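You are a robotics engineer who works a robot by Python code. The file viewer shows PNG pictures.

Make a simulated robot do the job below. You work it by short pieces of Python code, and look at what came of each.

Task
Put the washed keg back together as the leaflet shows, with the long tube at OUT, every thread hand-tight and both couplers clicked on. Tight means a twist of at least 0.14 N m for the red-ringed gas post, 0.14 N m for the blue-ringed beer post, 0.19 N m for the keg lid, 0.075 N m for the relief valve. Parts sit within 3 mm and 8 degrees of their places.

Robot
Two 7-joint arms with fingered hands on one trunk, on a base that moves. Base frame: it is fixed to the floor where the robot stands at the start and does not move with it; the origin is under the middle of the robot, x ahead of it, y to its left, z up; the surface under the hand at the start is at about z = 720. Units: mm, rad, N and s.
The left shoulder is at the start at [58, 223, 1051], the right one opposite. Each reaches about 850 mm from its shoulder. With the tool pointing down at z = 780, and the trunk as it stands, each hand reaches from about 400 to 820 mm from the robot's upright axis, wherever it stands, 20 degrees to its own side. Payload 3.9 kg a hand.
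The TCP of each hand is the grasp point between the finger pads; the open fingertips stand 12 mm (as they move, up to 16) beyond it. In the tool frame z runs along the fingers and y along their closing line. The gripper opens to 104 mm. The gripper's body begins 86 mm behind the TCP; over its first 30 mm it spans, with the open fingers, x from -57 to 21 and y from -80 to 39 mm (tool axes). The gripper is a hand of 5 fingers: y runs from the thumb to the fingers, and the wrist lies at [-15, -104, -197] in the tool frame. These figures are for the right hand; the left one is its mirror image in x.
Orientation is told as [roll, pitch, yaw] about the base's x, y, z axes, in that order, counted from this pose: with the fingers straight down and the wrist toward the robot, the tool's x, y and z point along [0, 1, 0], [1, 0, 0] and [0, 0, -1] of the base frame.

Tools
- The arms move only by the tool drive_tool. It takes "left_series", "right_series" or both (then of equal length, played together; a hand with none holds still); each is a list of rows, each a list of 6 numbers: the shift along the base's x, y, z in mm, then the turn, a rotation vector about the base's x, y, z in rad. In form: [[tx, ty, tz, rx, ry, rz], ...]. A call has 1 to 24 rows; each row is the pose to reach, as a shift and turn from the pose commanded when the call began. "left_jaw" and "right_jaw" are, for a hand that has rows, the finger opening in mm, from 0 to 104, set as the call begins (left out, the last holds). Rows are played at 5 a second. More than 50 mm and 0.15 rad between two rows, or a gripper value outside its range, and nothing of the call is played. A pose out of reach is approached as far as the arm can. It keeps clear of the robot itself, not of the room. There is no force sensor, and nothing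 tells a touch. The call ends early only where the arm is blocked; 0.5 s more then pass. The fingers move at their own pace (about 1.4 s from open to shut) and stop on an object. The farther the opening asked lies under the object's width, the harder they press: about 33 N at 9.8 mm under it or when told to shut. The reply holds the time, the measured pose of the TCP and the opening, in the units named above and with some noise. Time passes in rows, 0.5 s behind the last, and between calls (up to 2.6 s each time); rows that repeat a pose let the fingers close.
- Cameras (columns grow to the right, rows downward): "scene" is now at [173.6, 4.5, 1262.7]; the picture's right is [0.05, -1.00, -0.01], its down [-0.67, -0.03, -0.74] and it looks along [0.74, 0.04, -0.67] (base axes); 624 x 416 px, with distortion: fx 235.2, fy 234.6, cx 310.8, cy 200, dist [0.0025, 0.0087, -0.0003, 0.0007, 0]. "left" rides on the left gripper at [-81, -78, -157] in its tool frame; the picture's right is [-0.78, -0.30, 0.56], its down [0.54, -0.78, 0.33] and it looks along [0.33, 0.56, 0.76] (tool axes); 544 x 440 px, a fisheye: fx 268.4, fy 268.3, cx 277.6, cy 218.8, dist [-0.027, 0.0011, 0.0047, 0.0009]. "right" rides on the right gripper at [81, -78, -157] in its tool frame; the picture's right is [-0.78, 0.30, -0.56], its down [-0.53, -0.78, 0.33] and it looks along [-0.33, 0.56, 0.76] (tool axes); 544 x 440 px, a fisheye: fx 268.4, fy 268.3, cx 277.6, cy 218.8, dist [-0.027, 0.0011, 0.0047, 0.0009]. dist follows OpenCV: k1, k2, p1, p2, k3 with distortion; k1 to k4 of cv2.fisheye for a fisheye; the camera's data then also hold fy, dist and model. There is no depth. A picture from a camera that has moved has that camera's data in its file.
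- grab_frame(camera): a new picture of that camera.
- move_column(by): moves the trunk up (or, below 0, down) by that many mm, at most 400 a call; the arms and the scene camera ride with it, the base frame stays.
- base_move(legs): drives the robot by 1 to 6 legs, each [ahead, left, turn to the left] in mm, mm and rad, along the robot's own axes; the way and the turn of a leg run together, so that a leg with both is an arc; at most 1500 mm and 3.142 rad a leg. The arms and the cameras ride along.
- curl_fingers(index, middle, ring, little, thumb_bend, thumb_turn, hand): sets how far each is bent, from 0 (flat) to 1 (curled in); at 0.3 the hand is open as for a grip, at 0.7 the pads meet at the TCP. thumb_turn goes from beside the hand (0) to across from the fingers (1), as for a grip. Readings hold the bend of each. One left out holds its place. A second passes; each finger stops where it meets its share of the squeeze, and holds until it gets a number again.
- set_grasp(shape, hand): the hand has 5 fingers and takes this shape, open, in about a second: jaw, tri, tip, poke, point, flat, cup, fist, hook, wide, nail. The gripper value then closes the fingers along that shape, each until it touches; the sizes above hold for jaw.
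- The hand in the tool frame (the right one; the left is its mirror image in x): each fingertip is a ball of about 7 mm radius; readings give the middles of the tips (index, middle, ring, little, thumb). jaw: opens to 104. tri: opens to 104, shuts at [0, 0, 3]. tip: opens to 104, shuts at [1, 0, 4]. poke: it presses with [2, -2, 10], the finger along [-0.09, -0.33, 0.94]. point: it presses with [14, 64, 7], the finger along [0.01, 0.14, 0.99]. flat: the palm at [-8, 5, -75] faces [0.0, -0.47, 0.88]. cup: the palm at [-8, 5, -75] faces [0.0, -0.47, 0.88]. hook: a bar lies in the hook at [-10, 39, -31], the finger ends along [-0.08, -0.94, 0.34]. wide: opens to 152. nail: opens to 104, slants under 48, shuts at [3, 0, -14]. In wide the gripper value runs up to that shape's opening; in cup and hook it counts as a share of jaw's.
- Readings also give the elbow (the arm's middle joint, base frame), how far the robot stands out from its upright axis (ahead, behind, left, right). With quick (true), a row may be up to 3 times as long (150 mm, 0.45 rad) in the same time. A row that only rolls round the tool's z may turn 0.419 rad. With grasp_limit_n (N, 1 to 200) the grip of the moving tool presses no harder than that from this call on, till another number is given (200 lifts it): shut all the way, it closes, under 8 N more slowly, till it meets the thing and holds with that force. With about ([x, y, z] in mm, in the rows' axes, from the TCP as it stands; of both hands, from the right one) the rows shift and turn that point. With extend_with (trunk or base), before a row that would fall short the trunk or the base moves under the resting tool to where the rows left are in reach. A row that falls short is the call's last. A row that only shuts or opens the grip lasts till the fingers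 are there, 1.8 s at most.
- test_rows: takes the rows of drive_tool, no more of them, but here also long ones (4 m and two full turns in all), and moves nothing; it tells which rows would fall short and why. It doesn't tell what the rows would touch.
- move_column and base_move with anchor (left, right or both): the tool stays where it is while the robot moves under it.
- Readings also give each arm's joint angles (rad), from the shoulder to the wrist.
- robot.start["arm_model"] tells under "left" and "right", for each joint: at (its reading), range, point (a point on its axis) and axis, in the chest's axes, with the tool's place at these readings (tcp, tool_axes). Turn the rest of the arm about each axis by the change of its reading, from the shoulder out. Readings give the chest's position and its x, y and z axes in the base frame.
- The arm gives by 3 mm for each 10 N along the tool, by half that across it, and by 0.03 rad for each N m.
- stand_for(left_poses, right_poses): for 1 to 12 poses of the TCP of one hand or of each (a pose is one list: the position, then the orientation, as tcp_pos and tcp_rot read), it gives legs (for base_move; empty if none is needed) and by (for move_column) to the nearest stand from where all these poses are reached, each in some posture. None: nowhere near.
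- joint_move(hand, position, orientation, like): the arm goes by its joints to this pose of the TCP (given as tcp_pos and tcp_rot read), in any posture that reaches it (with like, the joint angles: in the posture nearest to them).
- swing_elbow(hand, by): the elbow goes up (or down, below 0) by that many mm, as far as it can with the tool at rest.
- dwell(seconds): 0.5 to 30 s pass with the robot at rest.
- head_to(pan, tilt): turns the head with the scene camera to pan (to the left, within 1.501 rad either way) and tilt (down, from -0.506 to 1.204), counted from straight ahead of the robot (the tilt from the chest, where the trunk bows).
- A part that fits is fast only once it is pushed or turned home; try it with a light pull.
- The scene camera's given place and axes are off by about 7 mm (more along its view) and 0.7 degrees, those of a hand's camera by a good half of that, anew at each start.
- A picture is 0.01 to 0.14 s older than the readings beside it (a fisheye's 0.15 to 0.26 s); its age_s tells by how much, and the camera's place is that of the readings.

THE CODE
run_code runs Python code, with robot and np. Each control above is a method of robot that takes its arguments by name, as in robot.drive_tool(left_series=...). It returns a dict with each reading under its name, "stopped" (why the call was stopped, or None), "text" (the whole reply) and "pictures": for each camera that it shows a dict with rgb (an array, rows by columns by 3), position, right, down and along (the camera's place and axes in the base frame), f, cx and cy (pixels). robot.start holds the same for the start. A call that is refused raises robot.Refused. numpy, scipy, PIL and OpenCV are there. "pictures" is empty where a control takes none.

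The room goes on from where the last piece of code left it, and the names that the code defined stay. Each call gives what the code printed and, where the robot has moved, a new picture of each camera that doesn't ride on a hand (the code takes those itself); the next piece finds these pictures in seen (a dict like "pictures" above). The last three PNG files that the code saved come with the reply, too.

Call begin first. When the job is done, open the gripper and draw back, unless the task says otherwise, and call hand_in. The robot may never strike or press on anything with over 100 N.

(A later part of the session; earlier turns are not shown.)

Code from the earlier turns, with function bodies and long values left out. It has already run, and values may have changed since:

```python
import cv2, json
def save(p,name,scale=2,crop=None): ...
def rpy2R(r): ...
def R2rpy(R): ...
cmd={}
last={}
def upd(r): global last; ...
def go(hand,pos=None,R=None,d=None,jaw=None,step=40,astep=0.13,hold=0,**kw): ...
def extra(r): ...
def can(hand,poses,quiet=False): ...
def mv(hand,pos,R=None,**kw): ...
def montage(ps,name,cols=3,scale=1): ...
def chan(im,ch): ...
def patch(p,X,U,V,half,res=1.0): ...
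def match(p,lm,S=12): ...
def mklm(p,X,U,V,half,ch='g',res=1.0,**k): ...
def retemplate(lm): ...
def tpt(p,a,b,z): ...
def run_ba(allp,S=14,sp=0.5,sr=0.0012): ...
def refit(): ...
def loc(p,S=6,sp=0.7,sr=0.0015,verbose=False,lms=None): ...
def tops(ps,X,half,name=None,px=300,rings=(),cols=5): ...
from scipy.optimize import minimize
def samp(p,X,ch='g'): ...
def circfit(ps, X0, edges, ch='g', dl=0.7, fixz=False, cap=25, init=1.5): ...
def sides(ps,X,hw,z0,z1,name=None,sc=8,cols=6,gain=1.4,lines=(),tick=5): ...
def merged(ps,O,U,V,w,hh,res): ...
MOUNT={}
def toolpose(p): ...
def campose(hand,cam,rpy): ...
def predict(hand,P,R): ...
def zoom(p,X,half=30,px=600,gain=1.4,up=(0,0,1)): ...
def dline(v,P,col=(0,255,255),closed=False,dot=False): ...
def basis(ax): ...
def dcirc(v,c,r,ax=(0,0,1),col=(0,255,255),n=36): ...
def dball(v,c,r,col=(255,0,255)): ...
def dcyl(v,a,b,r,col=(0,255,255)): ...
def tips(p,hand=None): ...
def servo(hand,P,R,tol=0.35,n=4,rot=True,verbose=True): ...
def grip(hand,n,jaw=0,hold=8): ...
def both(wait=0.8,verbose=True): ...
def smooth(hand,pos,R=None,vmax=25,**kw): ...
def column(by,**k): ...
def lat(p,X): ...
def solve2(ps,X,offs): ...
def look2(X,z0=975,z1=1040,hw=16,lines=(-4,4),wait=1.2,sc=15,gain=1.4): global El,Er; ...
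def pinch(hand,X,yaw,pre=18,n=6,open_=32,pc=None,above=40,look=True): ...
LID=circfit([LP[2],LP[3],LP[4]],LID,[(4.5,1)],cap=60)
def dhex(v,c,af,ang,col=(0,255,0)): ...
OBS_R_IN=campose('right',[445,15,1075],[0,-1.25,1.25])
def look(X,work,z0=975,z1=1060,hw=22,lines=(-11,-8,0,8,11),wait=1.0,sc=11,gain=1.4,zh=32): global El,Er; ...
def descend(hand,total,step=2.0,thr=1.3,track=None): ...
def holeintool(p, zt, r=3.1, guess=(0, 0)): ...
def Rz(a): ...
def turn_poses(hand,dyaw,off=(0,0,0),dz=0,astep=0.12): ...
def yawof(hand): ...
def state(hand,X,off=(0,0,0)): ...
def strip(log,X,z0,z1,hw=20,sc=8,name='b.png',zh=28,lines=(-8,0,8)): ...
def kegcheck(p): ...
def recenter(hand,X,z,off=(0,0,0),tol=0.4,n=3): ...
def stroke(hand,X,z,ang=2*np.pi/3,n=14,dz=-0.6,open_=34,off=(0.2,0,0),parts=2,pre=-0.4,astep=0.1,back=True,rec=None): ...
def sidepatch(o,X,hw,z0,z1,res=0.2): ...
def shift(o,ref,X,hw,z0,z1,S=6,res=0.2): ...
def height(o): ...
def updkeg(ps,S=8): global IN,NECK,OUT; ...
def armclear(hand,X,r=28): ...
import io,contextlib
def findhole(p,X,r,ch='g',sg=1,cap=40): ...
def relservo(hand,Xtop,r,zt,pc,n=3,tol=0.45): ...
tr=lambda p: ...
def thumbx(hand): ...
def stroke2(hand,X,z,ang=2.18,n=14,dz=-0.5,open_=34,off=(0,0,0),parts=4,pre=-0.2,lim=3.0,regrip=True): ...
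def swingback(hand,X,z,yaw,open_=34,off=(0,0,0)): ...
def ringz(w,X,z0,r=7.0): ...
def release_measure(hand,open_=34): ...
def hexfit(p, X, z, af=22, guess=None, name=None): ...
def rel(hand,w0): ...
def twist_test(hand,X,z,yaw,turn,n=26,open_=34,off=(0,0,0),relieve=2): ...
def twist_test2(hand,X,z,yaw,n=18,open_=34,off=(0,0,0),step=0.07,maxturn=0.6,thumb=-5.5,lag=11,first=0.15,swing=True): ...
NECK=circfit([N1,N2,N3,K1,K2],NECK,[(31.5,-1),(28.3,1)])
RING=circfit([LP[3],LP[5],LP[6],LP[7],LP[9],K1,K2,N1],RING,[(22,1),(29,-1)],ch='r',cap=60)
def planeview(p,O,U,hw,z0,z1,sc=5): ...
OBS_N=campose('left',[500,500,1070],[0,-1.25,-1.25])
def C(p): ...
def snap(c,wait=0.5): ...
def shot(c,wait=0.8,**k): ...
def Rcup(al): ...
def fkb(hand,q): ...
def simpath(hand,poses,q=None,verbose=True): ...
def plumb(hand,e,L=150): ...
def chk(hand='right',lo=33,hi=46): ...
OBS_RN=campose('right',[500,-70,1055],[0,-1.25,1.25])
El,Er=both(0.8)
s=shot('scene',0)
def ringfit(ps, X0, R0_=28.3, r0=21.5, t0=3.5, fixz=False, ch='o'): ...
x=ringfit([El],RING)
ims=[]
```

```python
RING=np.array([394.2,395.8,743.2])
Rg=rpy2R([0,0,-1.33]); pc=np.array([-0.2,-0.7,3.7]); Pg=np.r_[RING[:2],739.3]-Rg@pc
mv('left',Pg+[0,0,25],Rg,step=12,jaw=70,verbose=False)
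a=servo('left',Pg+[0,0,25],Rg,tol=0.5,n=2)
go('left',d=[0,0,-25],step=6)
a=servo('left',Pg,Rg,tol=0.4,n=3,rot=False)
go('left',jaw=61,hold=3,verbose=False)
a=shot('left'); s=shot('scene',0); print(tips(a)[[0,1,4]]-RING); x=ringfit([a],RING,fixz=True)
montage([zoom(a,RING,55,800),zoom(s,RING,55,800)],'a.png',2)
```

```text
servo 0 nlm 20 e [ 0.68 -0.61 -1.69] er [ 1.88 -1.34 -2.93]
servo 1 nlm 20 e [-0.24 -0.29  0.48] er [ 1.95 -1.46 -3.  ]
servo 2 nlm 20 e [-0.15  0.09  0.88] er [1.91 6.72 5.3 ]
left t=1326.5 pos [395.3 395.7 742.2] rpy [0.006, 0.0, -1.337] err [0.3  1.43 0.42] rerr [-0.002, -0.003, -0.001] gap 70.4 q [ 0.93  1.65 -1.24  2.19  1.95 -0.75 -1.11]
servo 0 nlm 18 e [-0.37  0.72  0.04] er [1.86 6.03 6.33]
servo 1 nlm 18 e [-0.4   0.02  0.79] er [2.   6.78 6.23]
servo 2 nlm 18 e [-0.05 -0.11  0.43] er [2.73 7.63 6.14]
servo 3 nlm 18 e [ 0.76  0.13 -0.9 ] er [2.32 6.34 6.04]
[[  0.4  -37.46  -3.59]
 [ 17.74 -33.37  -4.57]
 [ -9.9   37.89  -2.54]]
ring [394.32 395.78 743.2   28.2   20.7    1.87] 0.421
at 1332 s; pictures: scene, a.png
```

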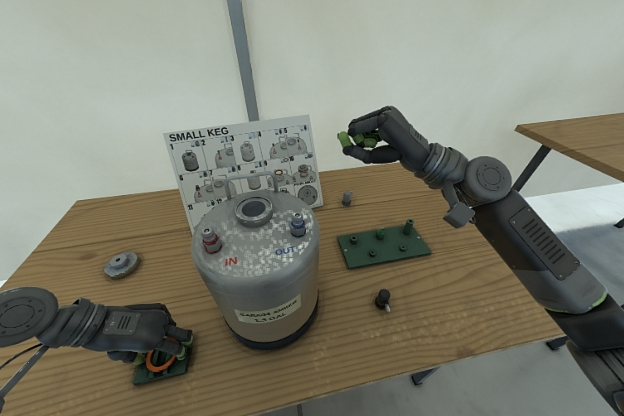

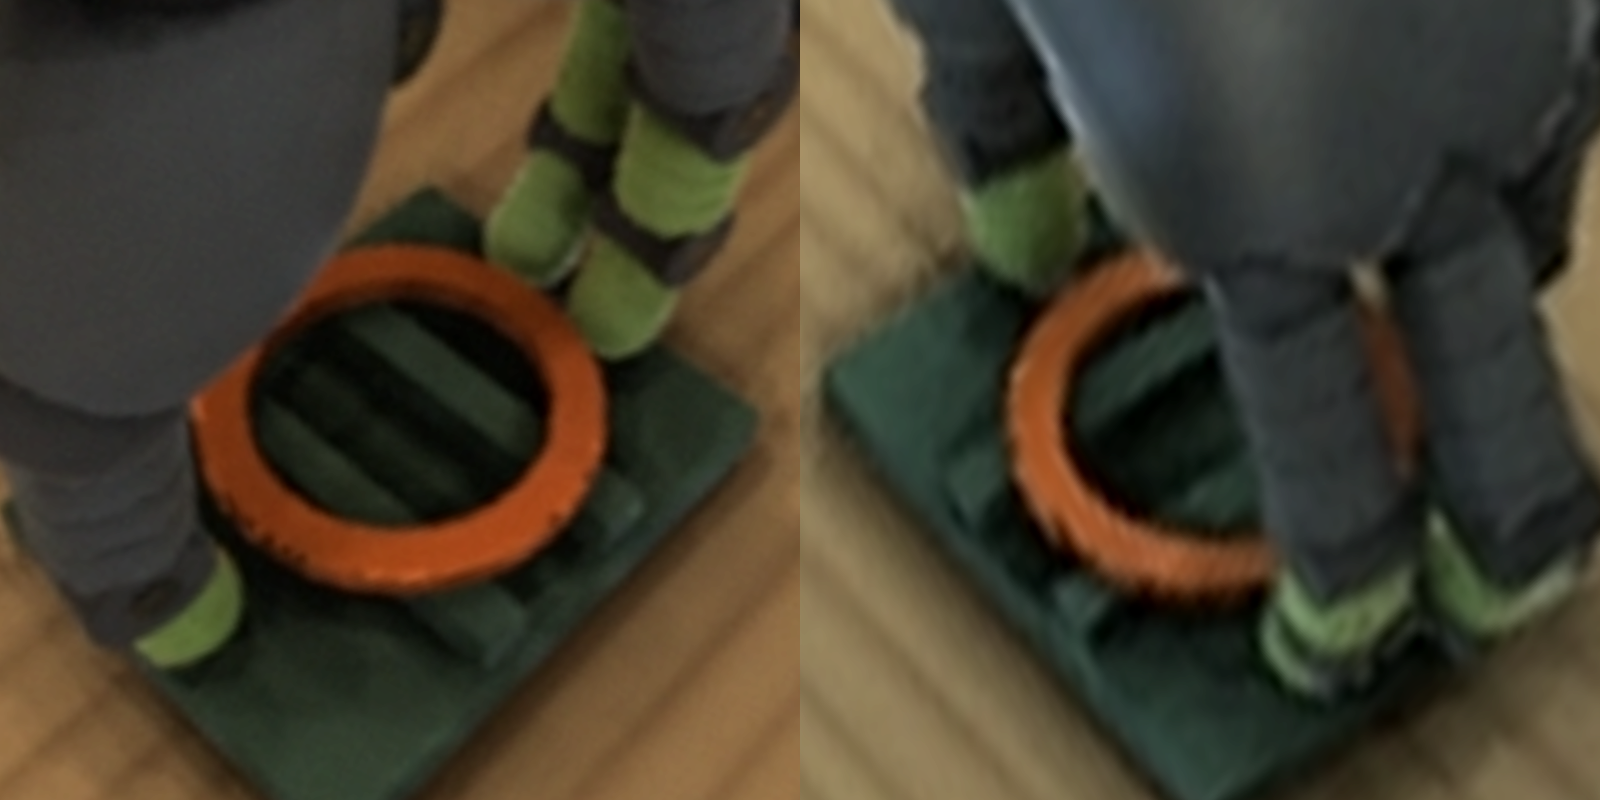

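```python
go('left',d=[0,0,-0.7],verbose=False)
grip('left',7,hold=6)
def ringtool(p,zt=0.0):
    P,R=toolpose(p)
    with contextlib.redirect_stdout(io.StringIO()): x=ringfit([p],P+R@[0,-1,zt],fixz=True,r0=20.7,t0=2)
    return np.round(np.r_[(x[:3]-P)@R,x[3:]],2)
a=shot('left',0.5); print(ringtool(a))
go('left',d=[0,0,12],step=4)
b=shot('left',0.5); print(ringtool(b))
c=shot('left',4); s=shot('scene',0); print(ringtool(c),last['left_fingertips'])
montage([zoom(a,RING,55,600),zoom(c,RING+[0,0,12],55,600),zoom(s,RING+[0,0,12],55,600)],'a.png',3)
```

```text
gap 48.6 [[-9.7, 30.1, 3.4], [8.8, 32.6, 3.8], [25.5, -6.1, -66.0], [37.4, -5.7, -70.0], [0.4, -33.5, 3.0]] [0.52, 0.51, 1.0, 1.0, 0.51, 1.0]
[ 1.52 -0.71  0.01 27.75 20.93  3.26]
left t=1336.5 pos [394.5 396.3 754.1] rpy [0.005, 0.001, -1.336] err [ 0.32  1.4  -0.24] rerr [-0.002, -0.002, -0.0] gap 48.4 q [ 0.94  1.67 -1.22  2.21  1.97 -0.77 -1.1 ]
[ 1.05 -1.11  0.01 27.61 20.68  3.54]
[ 1.07 -1.1   0.01 27.6  20.68  3.61] [[-9.7, 30.1, 3.4], [9.2, 30.9, 3.7], [25.2, -4.8, -64.9], [36.8, -4.9, -70.4], [0.4, -33.5, 3.0]]
at 1341 s; pictures: scene, a.png
```

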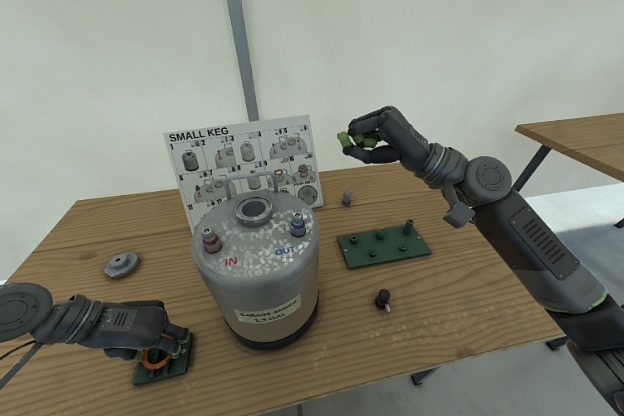

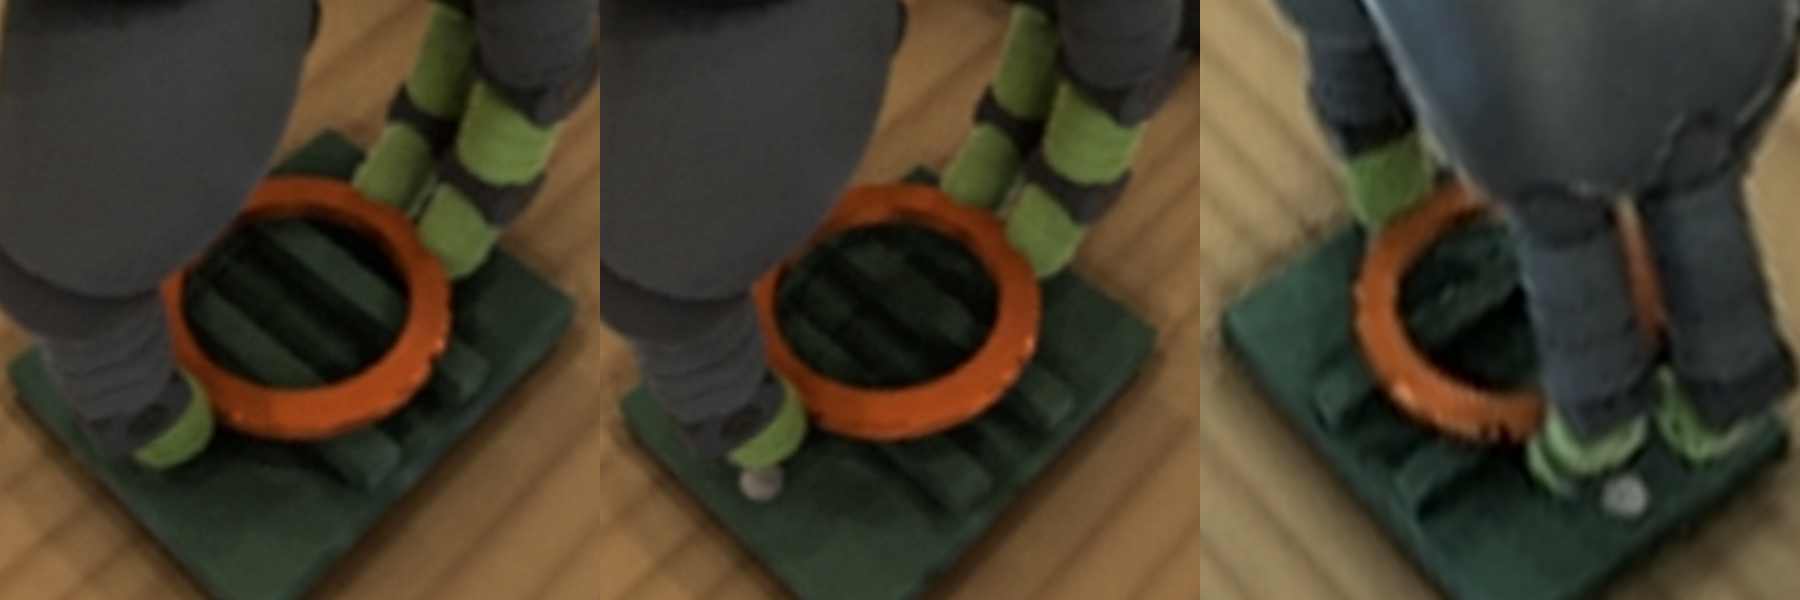

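```python
for P_ in ([394,400,830],[410,410,1050]):
    smooth('left',P_,vmax=22); chk('left',45,54)
    c=shot('left',0.4); rt=ringtool(c); print(rt); assert abs(rt[0]-1)<1.2 and abs(rt[1]+1.1)<1.2
smooth('left',[551,212,1048],vmax=20); chk('left',45,54)
smooth('left',[551,212,1018],vmax=10); chk('left',45,54)
OBS_RN=campose('right',[560,-70,1045],[0,-1.25,1.35]); mv('right',OBS_RN[0],OBS_RN[1],step=20)
El,Er=both(0.6); s=shot('scene',0); print(ringtool(El))
sides([El,Er,s],NECK,50,970,1050,'b.png',sc=6,cols=3,lines=(-28.3,0,28.3),tick=5)
```

```text
left t=1342.7 pos [393.5 402.2 831.2] rpy [0.007, -0.001, -1.337] err [-0.5  2.2  1.2] rerr [-0.003, -0.004, -0.001] gap 48.3 q [ 1.12  1.75 -1.14  2.26  2.09 -0.96 -1.04]
   48.3 [[-9.7, 30.1, 3.4], [9.2, 30.9, 3.7], [-1.6, -33.6, 2.7]]
Traceback (most recent call last):
  File "code139", line 3, in <module>
    c=shot('left',0.4); rt=ringtool(c); print(rt); assert abs(rt[0]-1)<1.2 and abs(rt[1]+1.1)<1.2
  File "code105", line 12, in shot
    def shot(c,wait=0.8,**k): return loc(snap(c,wait),sp=1.0,sr=0.002,**k)
                                         ~~~~^^^^^^^^
  File "code105", line 10, in snap
    if wait: upd(robot.dwell(seconds=wait))
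                 ~~~~~~~~~~~^^^^^^^^^^^^^^
Refused: 0.4 is not a number from 0.5 to 30
at 1343 s; pictures: scene
```

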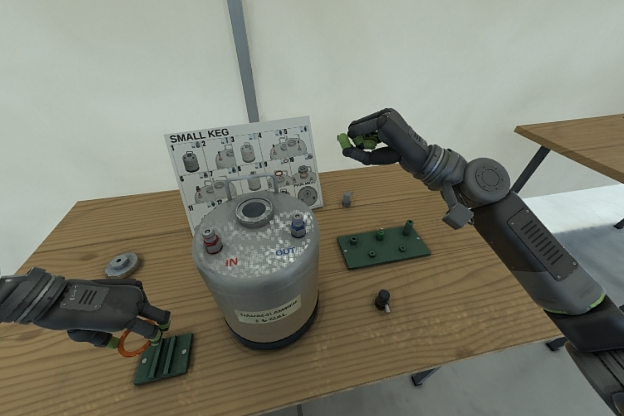

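```python
c=shot('left',0.5); rt=ringtool(c); print(rt); assert abs(rt[0]-1)<1.2 and abs(rt[1]+1.1)<1.2
smooth('left',[410,410,1050],vmax=22); chk('left',45,54)
c=shot('left',0.5); rt=ringtool(c); print(rt)
smooth('left',[551,212,1048],vmax=20); chk('left',45,54)
smooth('left',[551,212,1018],vmax=10); chk('left',45,54)
OBS_RN=campose('right',[560,-70,1045],[0,-1.25,1.35]); mv('right',OBS_RN[0],OBS_RN[1],step=20)
El,Er=both(0.6); s=shot('scene',0); print(ringtool(El))
sides([El,Er,s],NECK,50,970,1050,'b.png',sc=6,cols=3,lines=(-28.3,0,28.3),tick=5)
```

```text
[ 0.77 -1.46  0.   27.67 21.03  3.54]
left t=1347.0 pos [ 410.2  411.6 1050.5] rpy [0.005, -0.003, -1.338] err [0.2 1.6 0.5] rerr [-0.006, -0.003, -0.002] gap 47.9 q [ 1.44  1.47 -0.58  2.    2.28 -1.69 -0.56]
   47.9 [[-9.7, 30.1, 3.4], [9.2, 30.9, 3.7], [-1.6, -33.6, 2.7]]
[ 0.73 -1.51  0.   27.54 20.86  2.93]
left t=1352.6 pos [ 551.4  213.5 1049.3] rpy [0.006, 0.0, -1.337] err [0.4 1.5 1.3] rerr [-0.002, -0.003, -0.001] gap 47.6 q [ 1.68  0.71 -0.87  1.75  1.82 -1.61 -0.23]
   47.6 [[-9.7, 30.1, 3.4], [9.2, 30.9, 3.7], [-1.6, -33.6, 2.7]]
left t=1354.2 pos [ 551.4  213.3 1016.8] rpy [0.005, 0.0, -1.337] err [ 0.4  1.3 -1.2] rerr [-0.003, -0.002, -0.001] gap 47.6 q [ 1.6   0.74 -0.88  1.8   1.79 -1.56 -0.24]
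   47.6 [[-9.7, 30.1, 3.4], [9.2, 30.9, 3.7], [-1.6, -33.6, 2.7]]
right t=1355.1 pos [ 673.2   84.6 1067.5] rpy [0.008, -1.253, 1.35] err [-0.84 -0.17  0.47] rerr [0.003, 0.002, 0.008] gap 0.1 q [ 1.1   0.44 -0.58  1.48  2.37 -0.75 -1.18]
loc left 20 [-1.15  0.37  0.5 ] [0.78 2.91 1.54] med px 0.081
loc right 39 [-1.53  2.92  2.55] [ 1.09  3.1  -0.21] med px 0.073
[ 1.36 -1.15  0.01 27.07 21.08  3.76]
at 1356 s; pictures: scene, b.png
```

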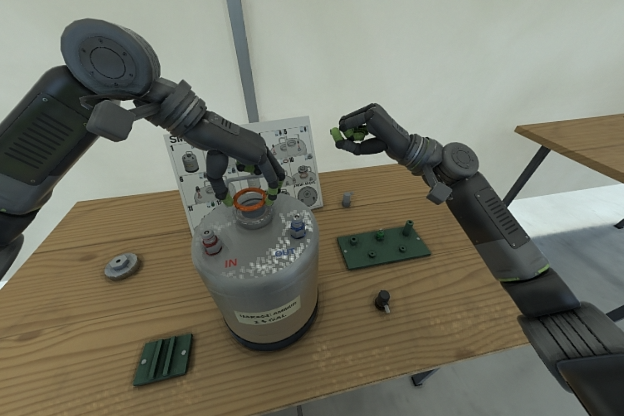

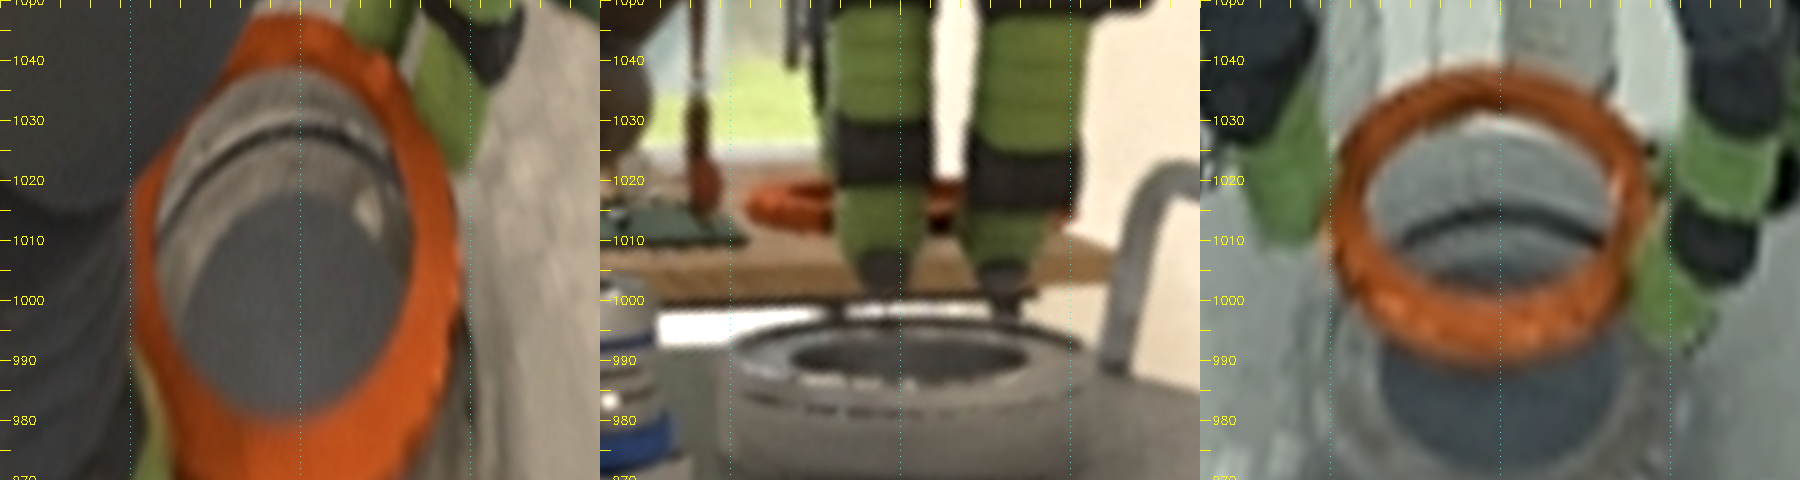

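```python
e=solve2([Er,s],NECK,[0.5,-2.3]); print(e)
go('left',d=np.r_[-e,-11],step=3); chk('left',45,54)
El,Er=both(0.6); s=shot('scene',0); print(ringtool(El),tips(El)[[0,1,4]]-NECK)
x=ringfit([El,s],toolpose(El)[0]+[0,0,0],r0=20.7); F=circfit([El,s],[552,212.7,989.7],[(20.0,1)],init=0.5,fixz=True)
sides([El,Er,s],NECK,40,970,1030,'b.png',sc=8,cols=3,lines=(-28.3,0,28.3),tick=5)
```

```text
[0.43 2.65]
left t=1357.0 pos [ 548.6  210.1 1006.4] rpy [0.005, 0.0, -1.337] err [-1.97  0.75 -0.6 ] rerr [-0.003, -0.002, -0.001] gap 48.2 q [ 1.58  0.74 -0.88  1.82  1.78 -1.54 -0.24]
   48.2 [[-9.7, 30.1, 3.4], [9.2, 30.9, 3.7], [0.2, -34.0, 2.8]]
loc left 16 [-1.4  -0.14  0.68] [-0.17  2.63  2.63] med px 0.093
loc right 39 [-1.52  2.96  2.3 ] [ 1.12  3.26 -0.45] med px 0.083
[ 1.29 -1.11  0.   26.99 21.06  3.78] [[ -3.61 -33.81  11.52]
 [ 14.96 -30.2   11.29]
 [ -8.85  30.84  12.14]]
ring [ 551.19  211.48 1007.84   26.92   21.11    4.1 ] 0.321
circ [547.59 209.83 989.7   24.03] score 0.178
at 1358 s; pictures: scene, b.png
```

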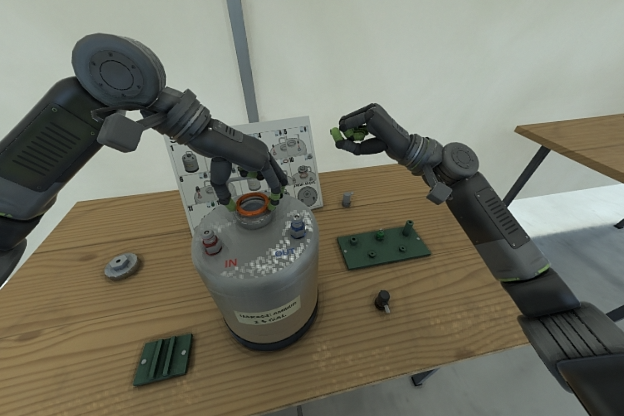

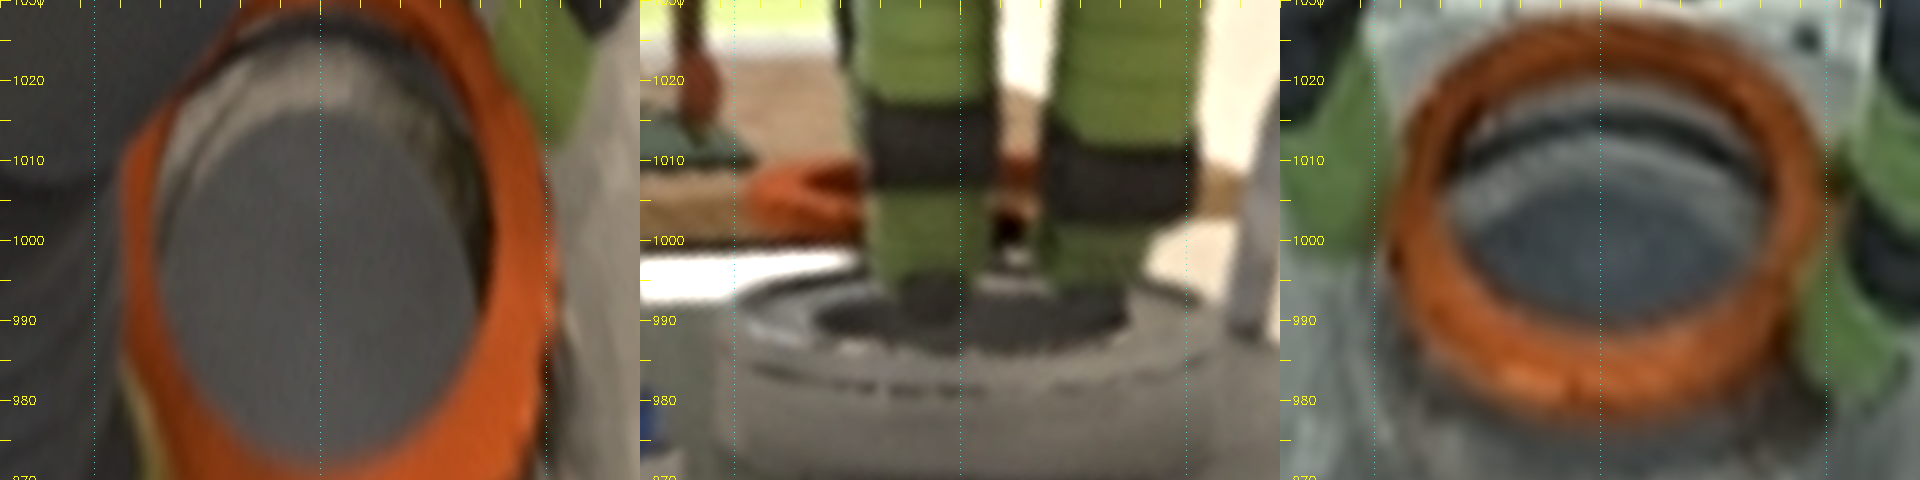

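```python
go('left',d=[0.9,1.0,-3.6],step=2); chk('left',45,54)
El,Er=both(0.6,False); s=shot('scene',0); print(tips(El)[[0,1,4]]-NECK)
x=ringfit([El,s],toolpose(El)[0]+[0,0,0],r0=20.9,R0_=27.2)
ims=sides([El,Er,s],NECK,40,970,1030,sc=8,lines=(-28.3,0,28.3),tick=5)
if np.linalg.norm(x[:2]-[552,212.6])<1.0:
    go('left',jaw=52,hold=2); go('left',jaw=56,hold=2); go('left',jaw=64,hold=2)
    El,Er=both(0.6,False); s=shot('scene',0)
    ims+=sides([El,Er,s],NECK,40,970,1030,sc=8,lines=(-28.3,0,28.3),tick=5)
montage(ims,'b.png',3)
```

```text
left t=1358.2 pos [ 550.5  211.2 1003.9] rpy [0.005, 0.0, -1.337] err [-0.97  0.85  0.5 ] rerr [-0.003, -0.002, -0.001] gap 48.2 q [ 1.57  0.75 -0.88  1.82  1.77 -1.54 -0.24]
   48.2 [[-9.7, 30.1, 3.4], [9.2, 30.9, 3.7], [0.2, -34.0, 2.8]]
[[ -2.59 -32.46   8.19]
 [ 15.98 -28.85   7.96]
 [ -7.85  32.18   8.8 ]]
ring [ 551.99  212.88 1004.68   26.85   21.02    3.76] 0.318
left t=1359.5 pos [ 550.4  211.1 1004.1] rpy [0.005, 0.0, -1.337] err [-1.07  0.75  0.7 ] rerr [-0.003, -0.002, -0.001] gap 51.5 q [ 1.57  0.75 -0.88  1.82  1.77 -1.54 -0.24]
left t=1360.9 pos [ 550.4  211.1 1004.1] rpy [0.005, 0.0, -1.337] err [-1.07  0.75  0.7 ] rerr [-0.003, -0.002, -0.001] gap 56.2 q [ 1.57  0.75 -0.88  1.82  1.77 -1.54 -0.24]
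left t=1361.8 pos [ 550.4  211.1 1004.1] rpy [0.005, 0.0, -1.337] err [-1.07  0.75  0.7 ] rerr [-0.003, -0.002, -0.001] gap 63.2 q [ 1.57  0.75 -0.88  1.82  1.77 -1.54 -0.24]
at 1362 s; pictures: scene, b.png
```

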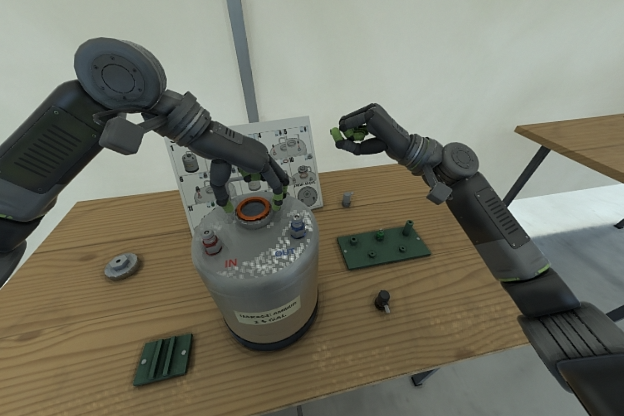

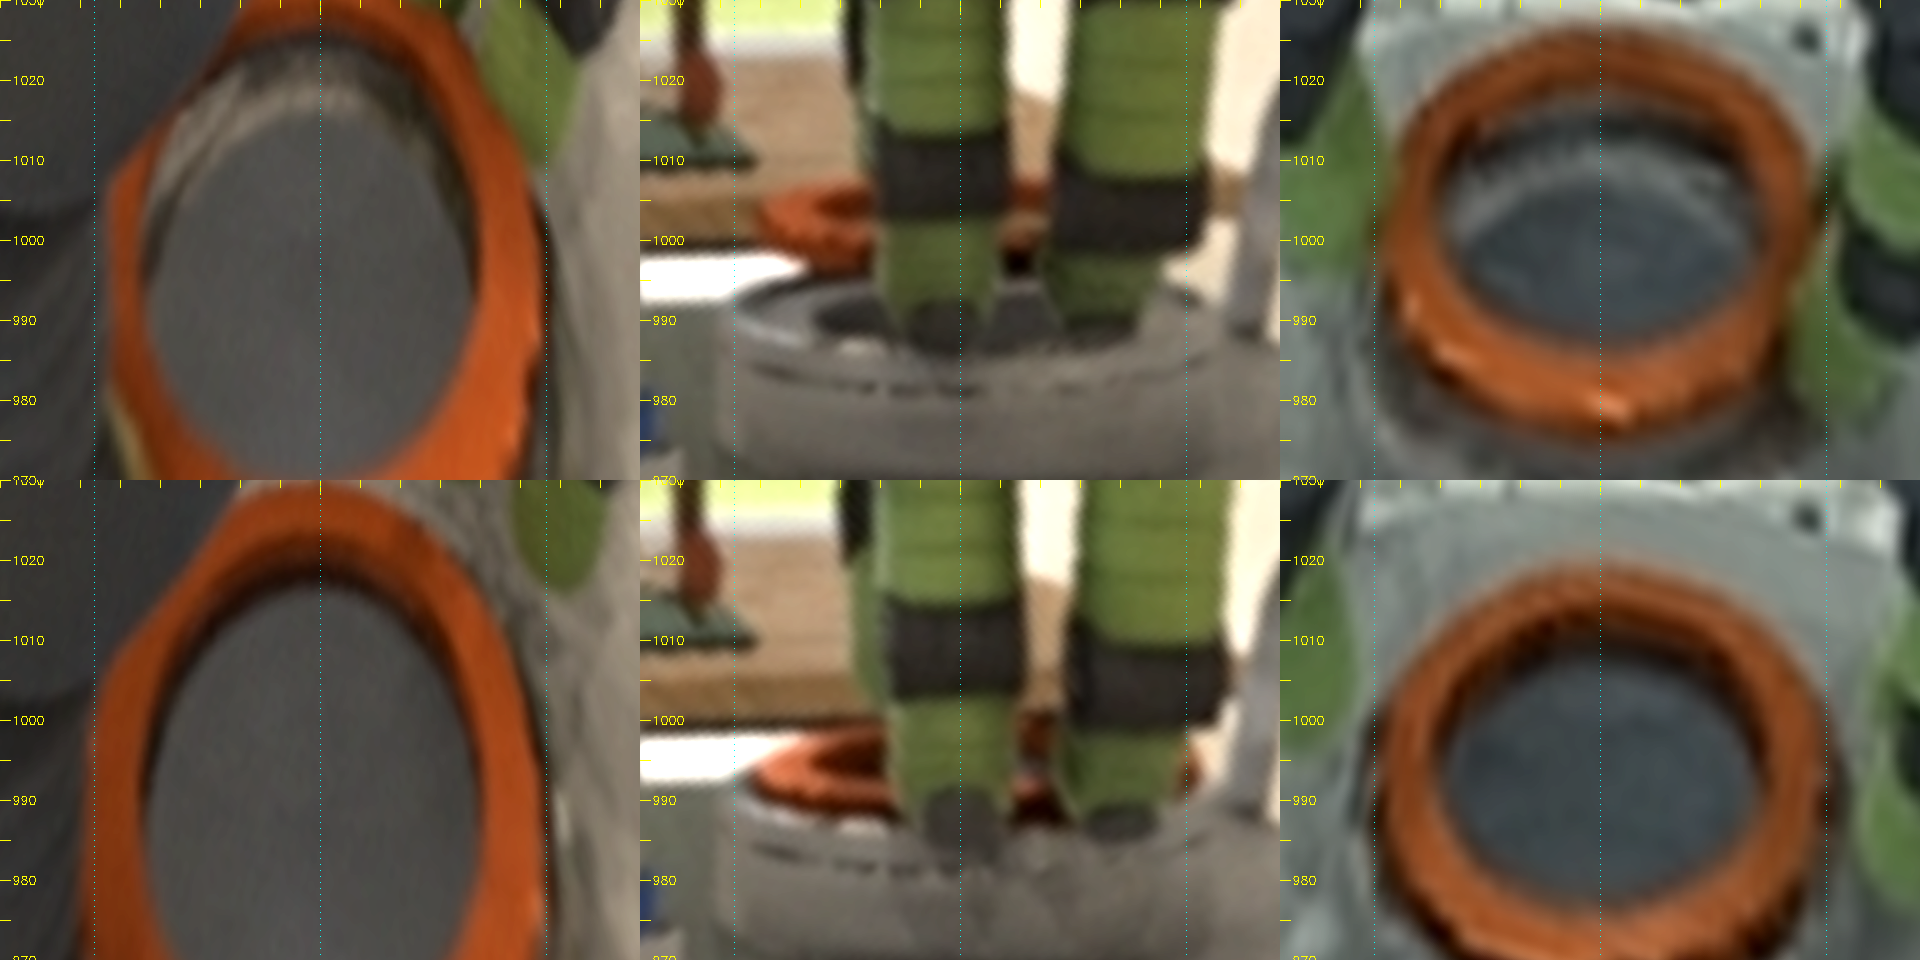

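```python
smooth('left',cmd['left'][0]+[0,10,50],vmax=12)
El,Er=both(0.6); s=shot('scene',0)
x=ringfit([El,s],[552,212.6,995],r0=21,R0_=27)
ims=sides([Er],NECK,40,970,1020,sc=12,lines=(-27,0,27),tick=5); montage(ims,'b.png',1)
montage([zoom(El,NECK,45,600),zoom(Er,NECK,45,600),zoom(s,NECK,45,600)],'a.png',3)
```

```text
left t=1364.4 pos [ 551.3  221.  1053.8] rpy [0.005, 0.0, -1.337] err [-0.17  0.65  0.4 ] rerr [-0.003, -0.002, -0.001] gap 63.2 q [ 1.69  0.73 -0.87  1.74  1.84 -1.62 -0.24]
loc left 26 [-0.29  0.24  0.28] [-1.91  0.87  2.31] med px 0.072
loc right 40 [-1.38  2.87  2.25] [ 1.21  3.37 -0.37] med px 0.076
ring [552.88 212.78 995.02  28.32  21.38   1.53] 0.449
at 1365 s; pictures: scene, b.png, a.png
```

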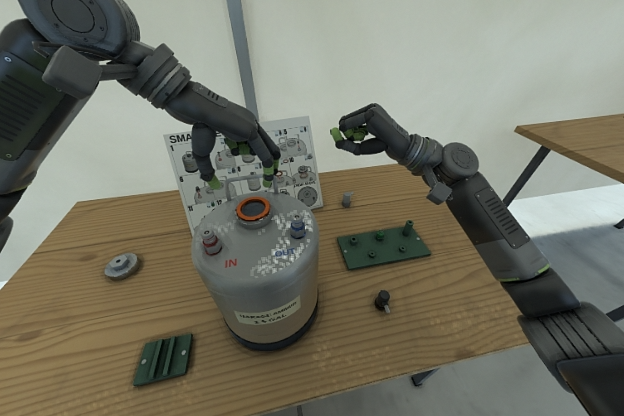

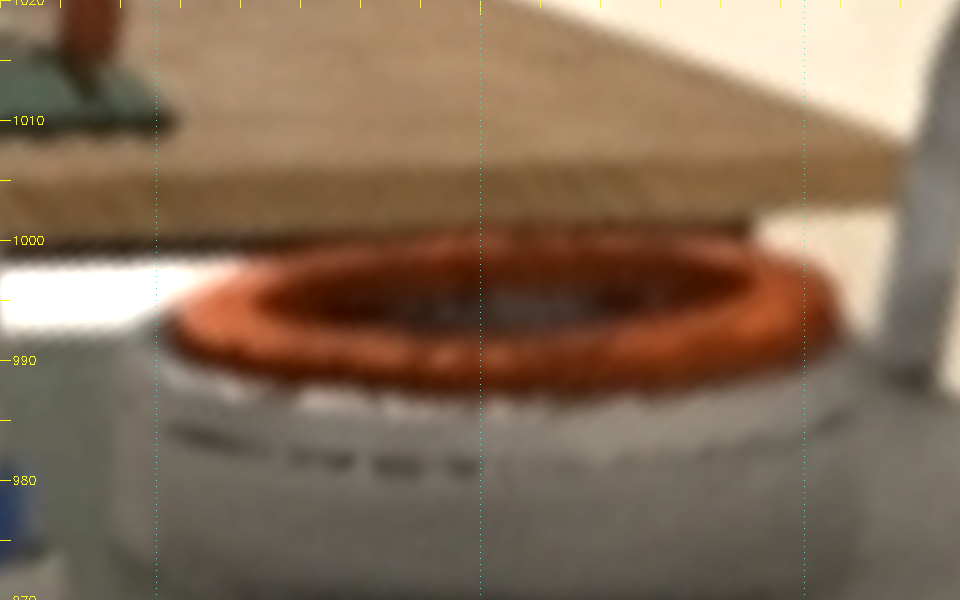

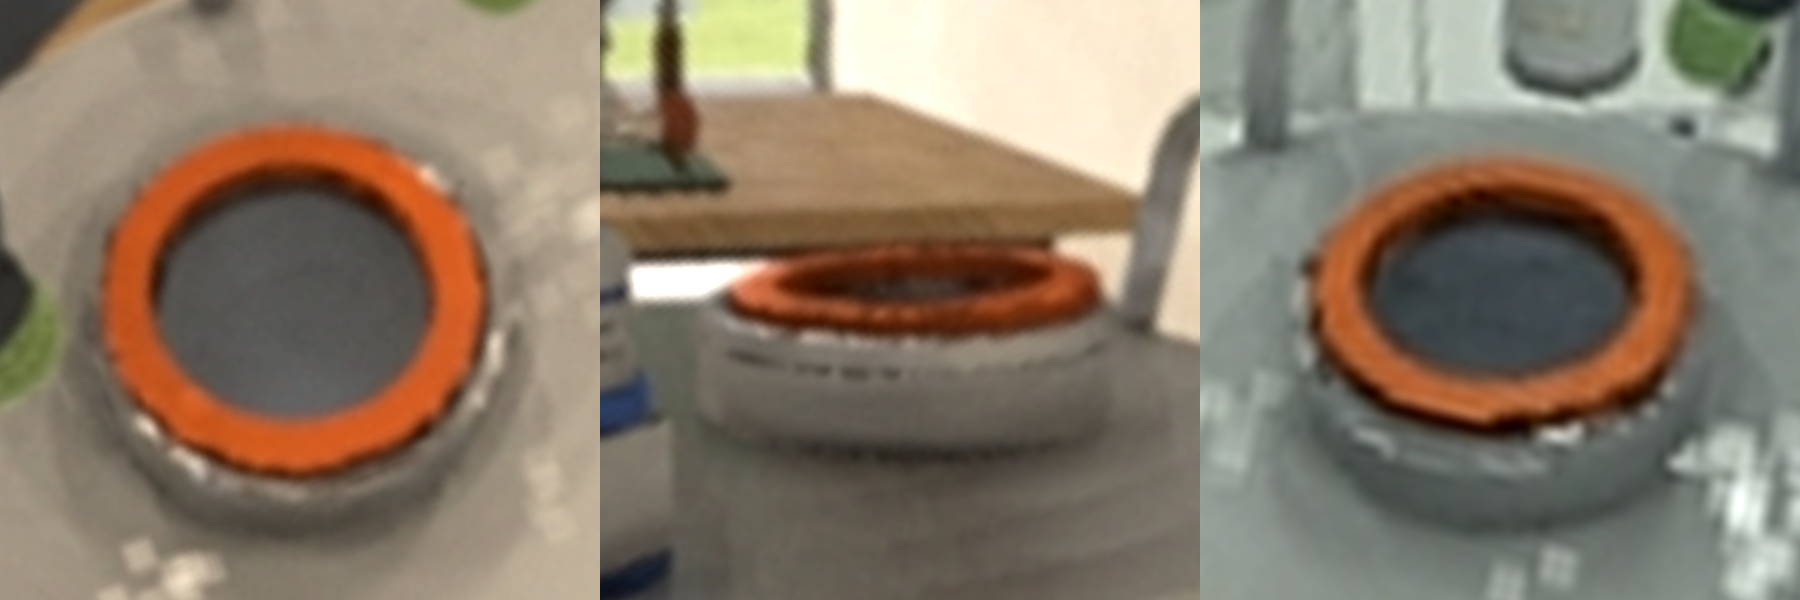

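```python
def ringfit2(ps,X0,Ro=28.0,ri=21.3):
    a=np.linspace(0,2*np.pi,72,endpoint=False); D=np.c_[np.cos(a),np.sin(a),0*a]
    for p in ps:
        if '_co' not in p:
            from scipy.ndimage import spline_filter
            im=p['rgb'].astype(float); p['_co']=spline_filter(cv2.GaussianBlur(im[...,0]-0.5*im[...,1]-0.5*im[...,2],(0,0),0.5),3)
    def f(x):
        X=x[:3]; Dt=D.copy(); Dt[:,2]=(D[:,0]*x[3]+D[:,1]*x[4])/28; tot=0
        for p in ps:
            near=((p['position']-X)[:2]@D[:,:2].T)>0
            Co=(X+Dt*x[5])[~near]; Ci=(X+Dt*x[6])[near]
            tot+=np.tanh((samp(p,Co-Dt[~near]*.8,'o')-samp(p,Co+Dt[~near]*.8,'o'))/60).mean()+np.tanh((samp(p,Ci+Dt[near]*.8,'o')-samp(p,Ci-Dt[near]*.8,'o'))/60).mean()
        return -tot/len(ps)/2
    x0=np.r_[X0,0,0,Ro,ri]
    o=minimize(f,x0,method='Nelder-Mead',options=dict(initial_simplex=np.vstack([x0,x0+np.diag([1,1,1,1,1,.5,.5])]),xatol=.02,fatol=1e-5,maxiter=2500))
    print('ring2',o.x,round(-o.fun,3)); return o.x
x=ringfit2([El,s],[552.5,212.7,995]); x=ringfit2([El,s,Er],[552.5,212.7,995])
upd(robot.set_grasp(shape='poke',hand='left')); print(last['left_fingertips'])
El,Er=both(0.6); s=shot('scene',0)
sides([Er,s],NECK,90,970,1120,'b.png',sc=5,cols=2,tick=10)
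```

```text
ring2 [552.54 212.86 995.2    1.79  -0.38  27.83  20.95] 0.482
ring2 [552.61 212.85 995.68   1.47  -0.09  27.66  21.14] 0.358
[[-0.9, 6.6, 5.5], [9.2, -3.1, -44.9], [25.1, -6.7, -51.7], [38.2, -8.4, -56.3], [-10.2, 1.0, -37.3]]
loc left 26 [-0.28  0.21  0.2 ] [-1.74  0.78  2.32] med px 0.077
loc right 40 [-1.42  2.84  2.26] [ 1.27  3.35 -0.46] med px 0.078
at 1367 s; pictures: scene, b.png
```

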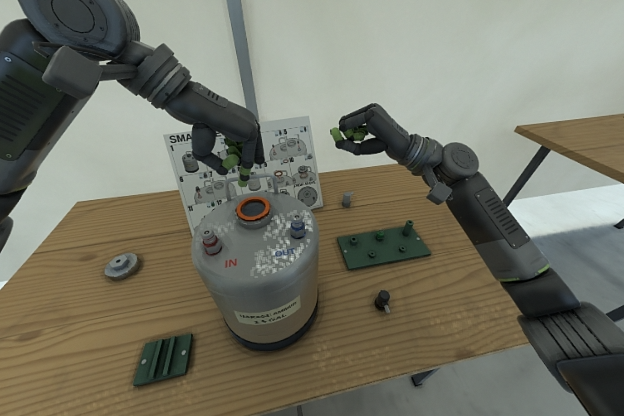

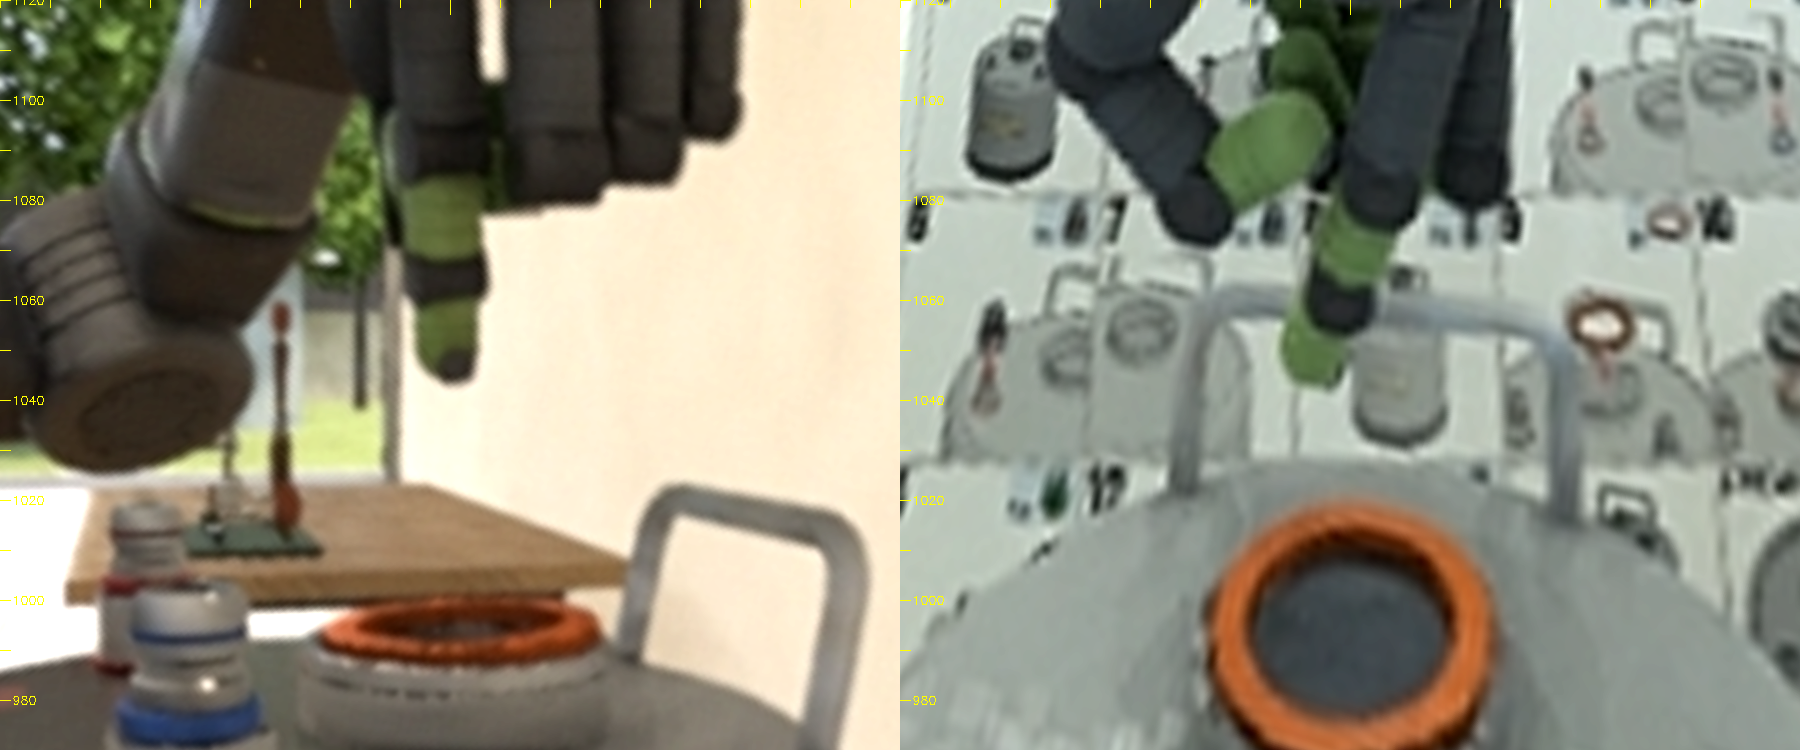

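```python
NC=np.array([552.0,212.6,992.3]); az=np.radians(-8); ur=np.array([np.cos(az),np.sin(az),0])
Rg=cmd['left'][1]; tipc=np.array([-0.9,6.0,5.0])
Pg=NC+ur*37-Rg@tipc; Pg[2]=1006.2
mv('left',Pg+[0,0,20],step=12,verbose=False); servo('left',Pg+[0,0,20],Rg,rot=False,n=1,verbose=False)
go('left',d=[0,0,-20],step=5,verbose=False); servo('left',Pg,Rg,rot=False,n=2,tol=0.5)
ims=[]
for k in range(6):
    if k: go('left',d=-ur*1.5,verbose=False)
    Er=shot('right',0.5); ims+=sides([Er],NECK,45,975,1020,sc=7,tick=5)
    if k>=3:
        El=shot('left',0); s=shot('scene',0); x=ringfit2([El,s],[552.5,212.7,995]); print(k,tips(El)[0]-NC)
        if np.hypot(x[3],x[4])<0.6: break
montage(ims,'b.png',3)
```

```text
servo 0 nlm 21 e [-0.05 -0.1  -0.3 ] er [4.09 0.71 0.28]
ring2 [552.24 212.8  994.49   0.11  -0.17  27.71  21.03] 0.457
3 [28.37 -1.21 11.54]
at 1376 s; pictures: scene, b.png
```

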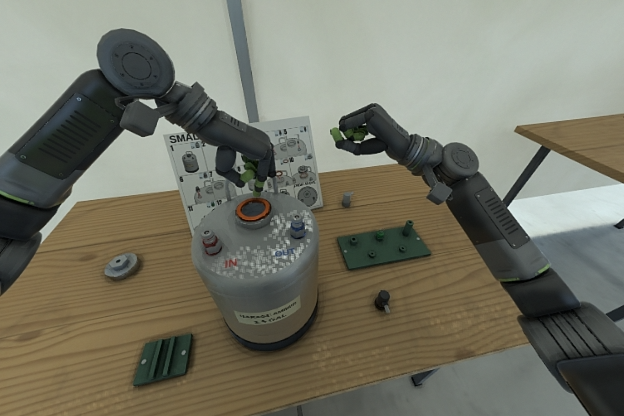

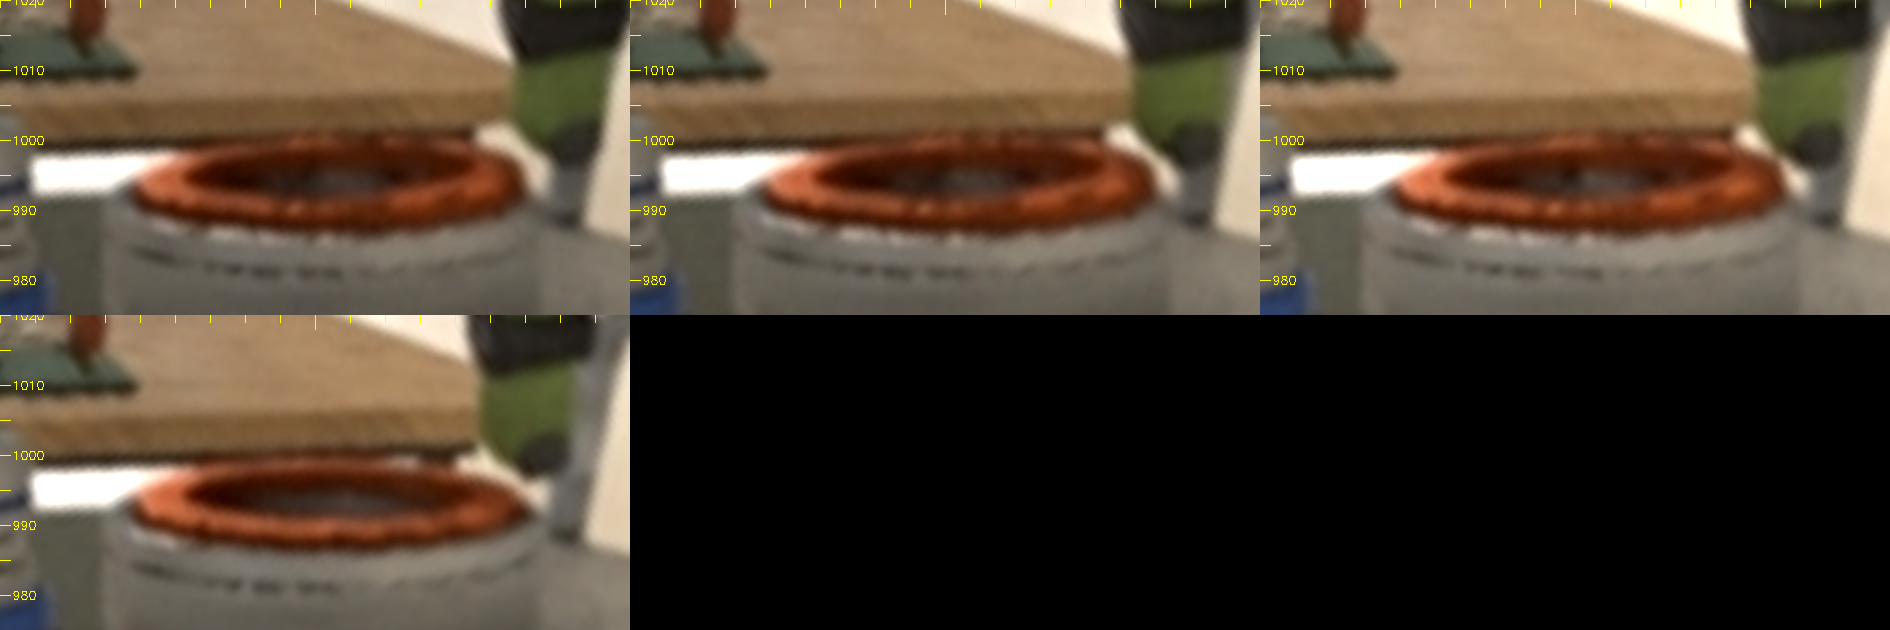

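```python
smooth('left',cmd['left'][0]+[-5,5,70],vmax=15)
upd(robot.set_grasp(shape='tri',hand='left'))
for y in (0.3,0.0,-0.2,-0.6,-1.0,-1.5,-2.0,-2.3,-2.5):
    print(y, can('left',[([552,212,1050],[0,0,y]),([552,212,1010],[0,0,y])],quiet=True), can('left',[([570,520,1050],[0,0,-1.0]),([LID[0],LID[1],830],[0,0,y]),([LID[0],LID[1],750],[0,0,y])],quiet=True))
mv('left',[560,520,1060],[0,0,-1.0],step=35,jaw=60)
mv('left',[LID[0],LID[1],815],[0,0,-0.6],step=30)
El=shot('left',verbose=True); s=shot('scene',0); save(El,'a.png',2)
tops([El,s],LID,50,'b.png',px=700,rings=(5,17,19.6),cols=2)
```

```text
left t=1377.9 pos [ 577.7  218.5 1076.9] rpy [0.006, 0.0, -1.339] err [-0.83  0.65 -0.02] rerr [-0.002, -0.003, -0.003] gap 0.0 q [ 1.74  0.64 -0.86  1.58  1.82 -1.67 -0.3 ]
0.3 True True
0.0 True True
-0.2 True True
-0.6 True True
-1.0 True True
-1.5 True True
-2.0 True False
-2.3 True False
-2.5 True False
left t=1384.3 pos [ 561.2  522.6 1060.2] rpy [0.0, -0.002, -1.002] err [1.2 2.6 0.2] rerr [-0.002, -0.001, -0.002] gap 59.7 q [ 1.66  1.18 -0.74  1.34  1.85 -1.84 -0.69]
left t=1387.3 pos [591.9 616.  816.6] rpy [0.003, -0.004, -0.598] err [0.25 2.13 1.6 ] rerr [0.0, -0.005, 0.002] gap 59.7 q [ 1.1   1.39 -0.95  1.31  1.93 -1.08 -0.83]
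loc left 26 [-2.5   1.53  0.98] [-1.04  0.77 -0.03] med px 0.051
at 1388 s; pictures: scene, a.png, b.png
```

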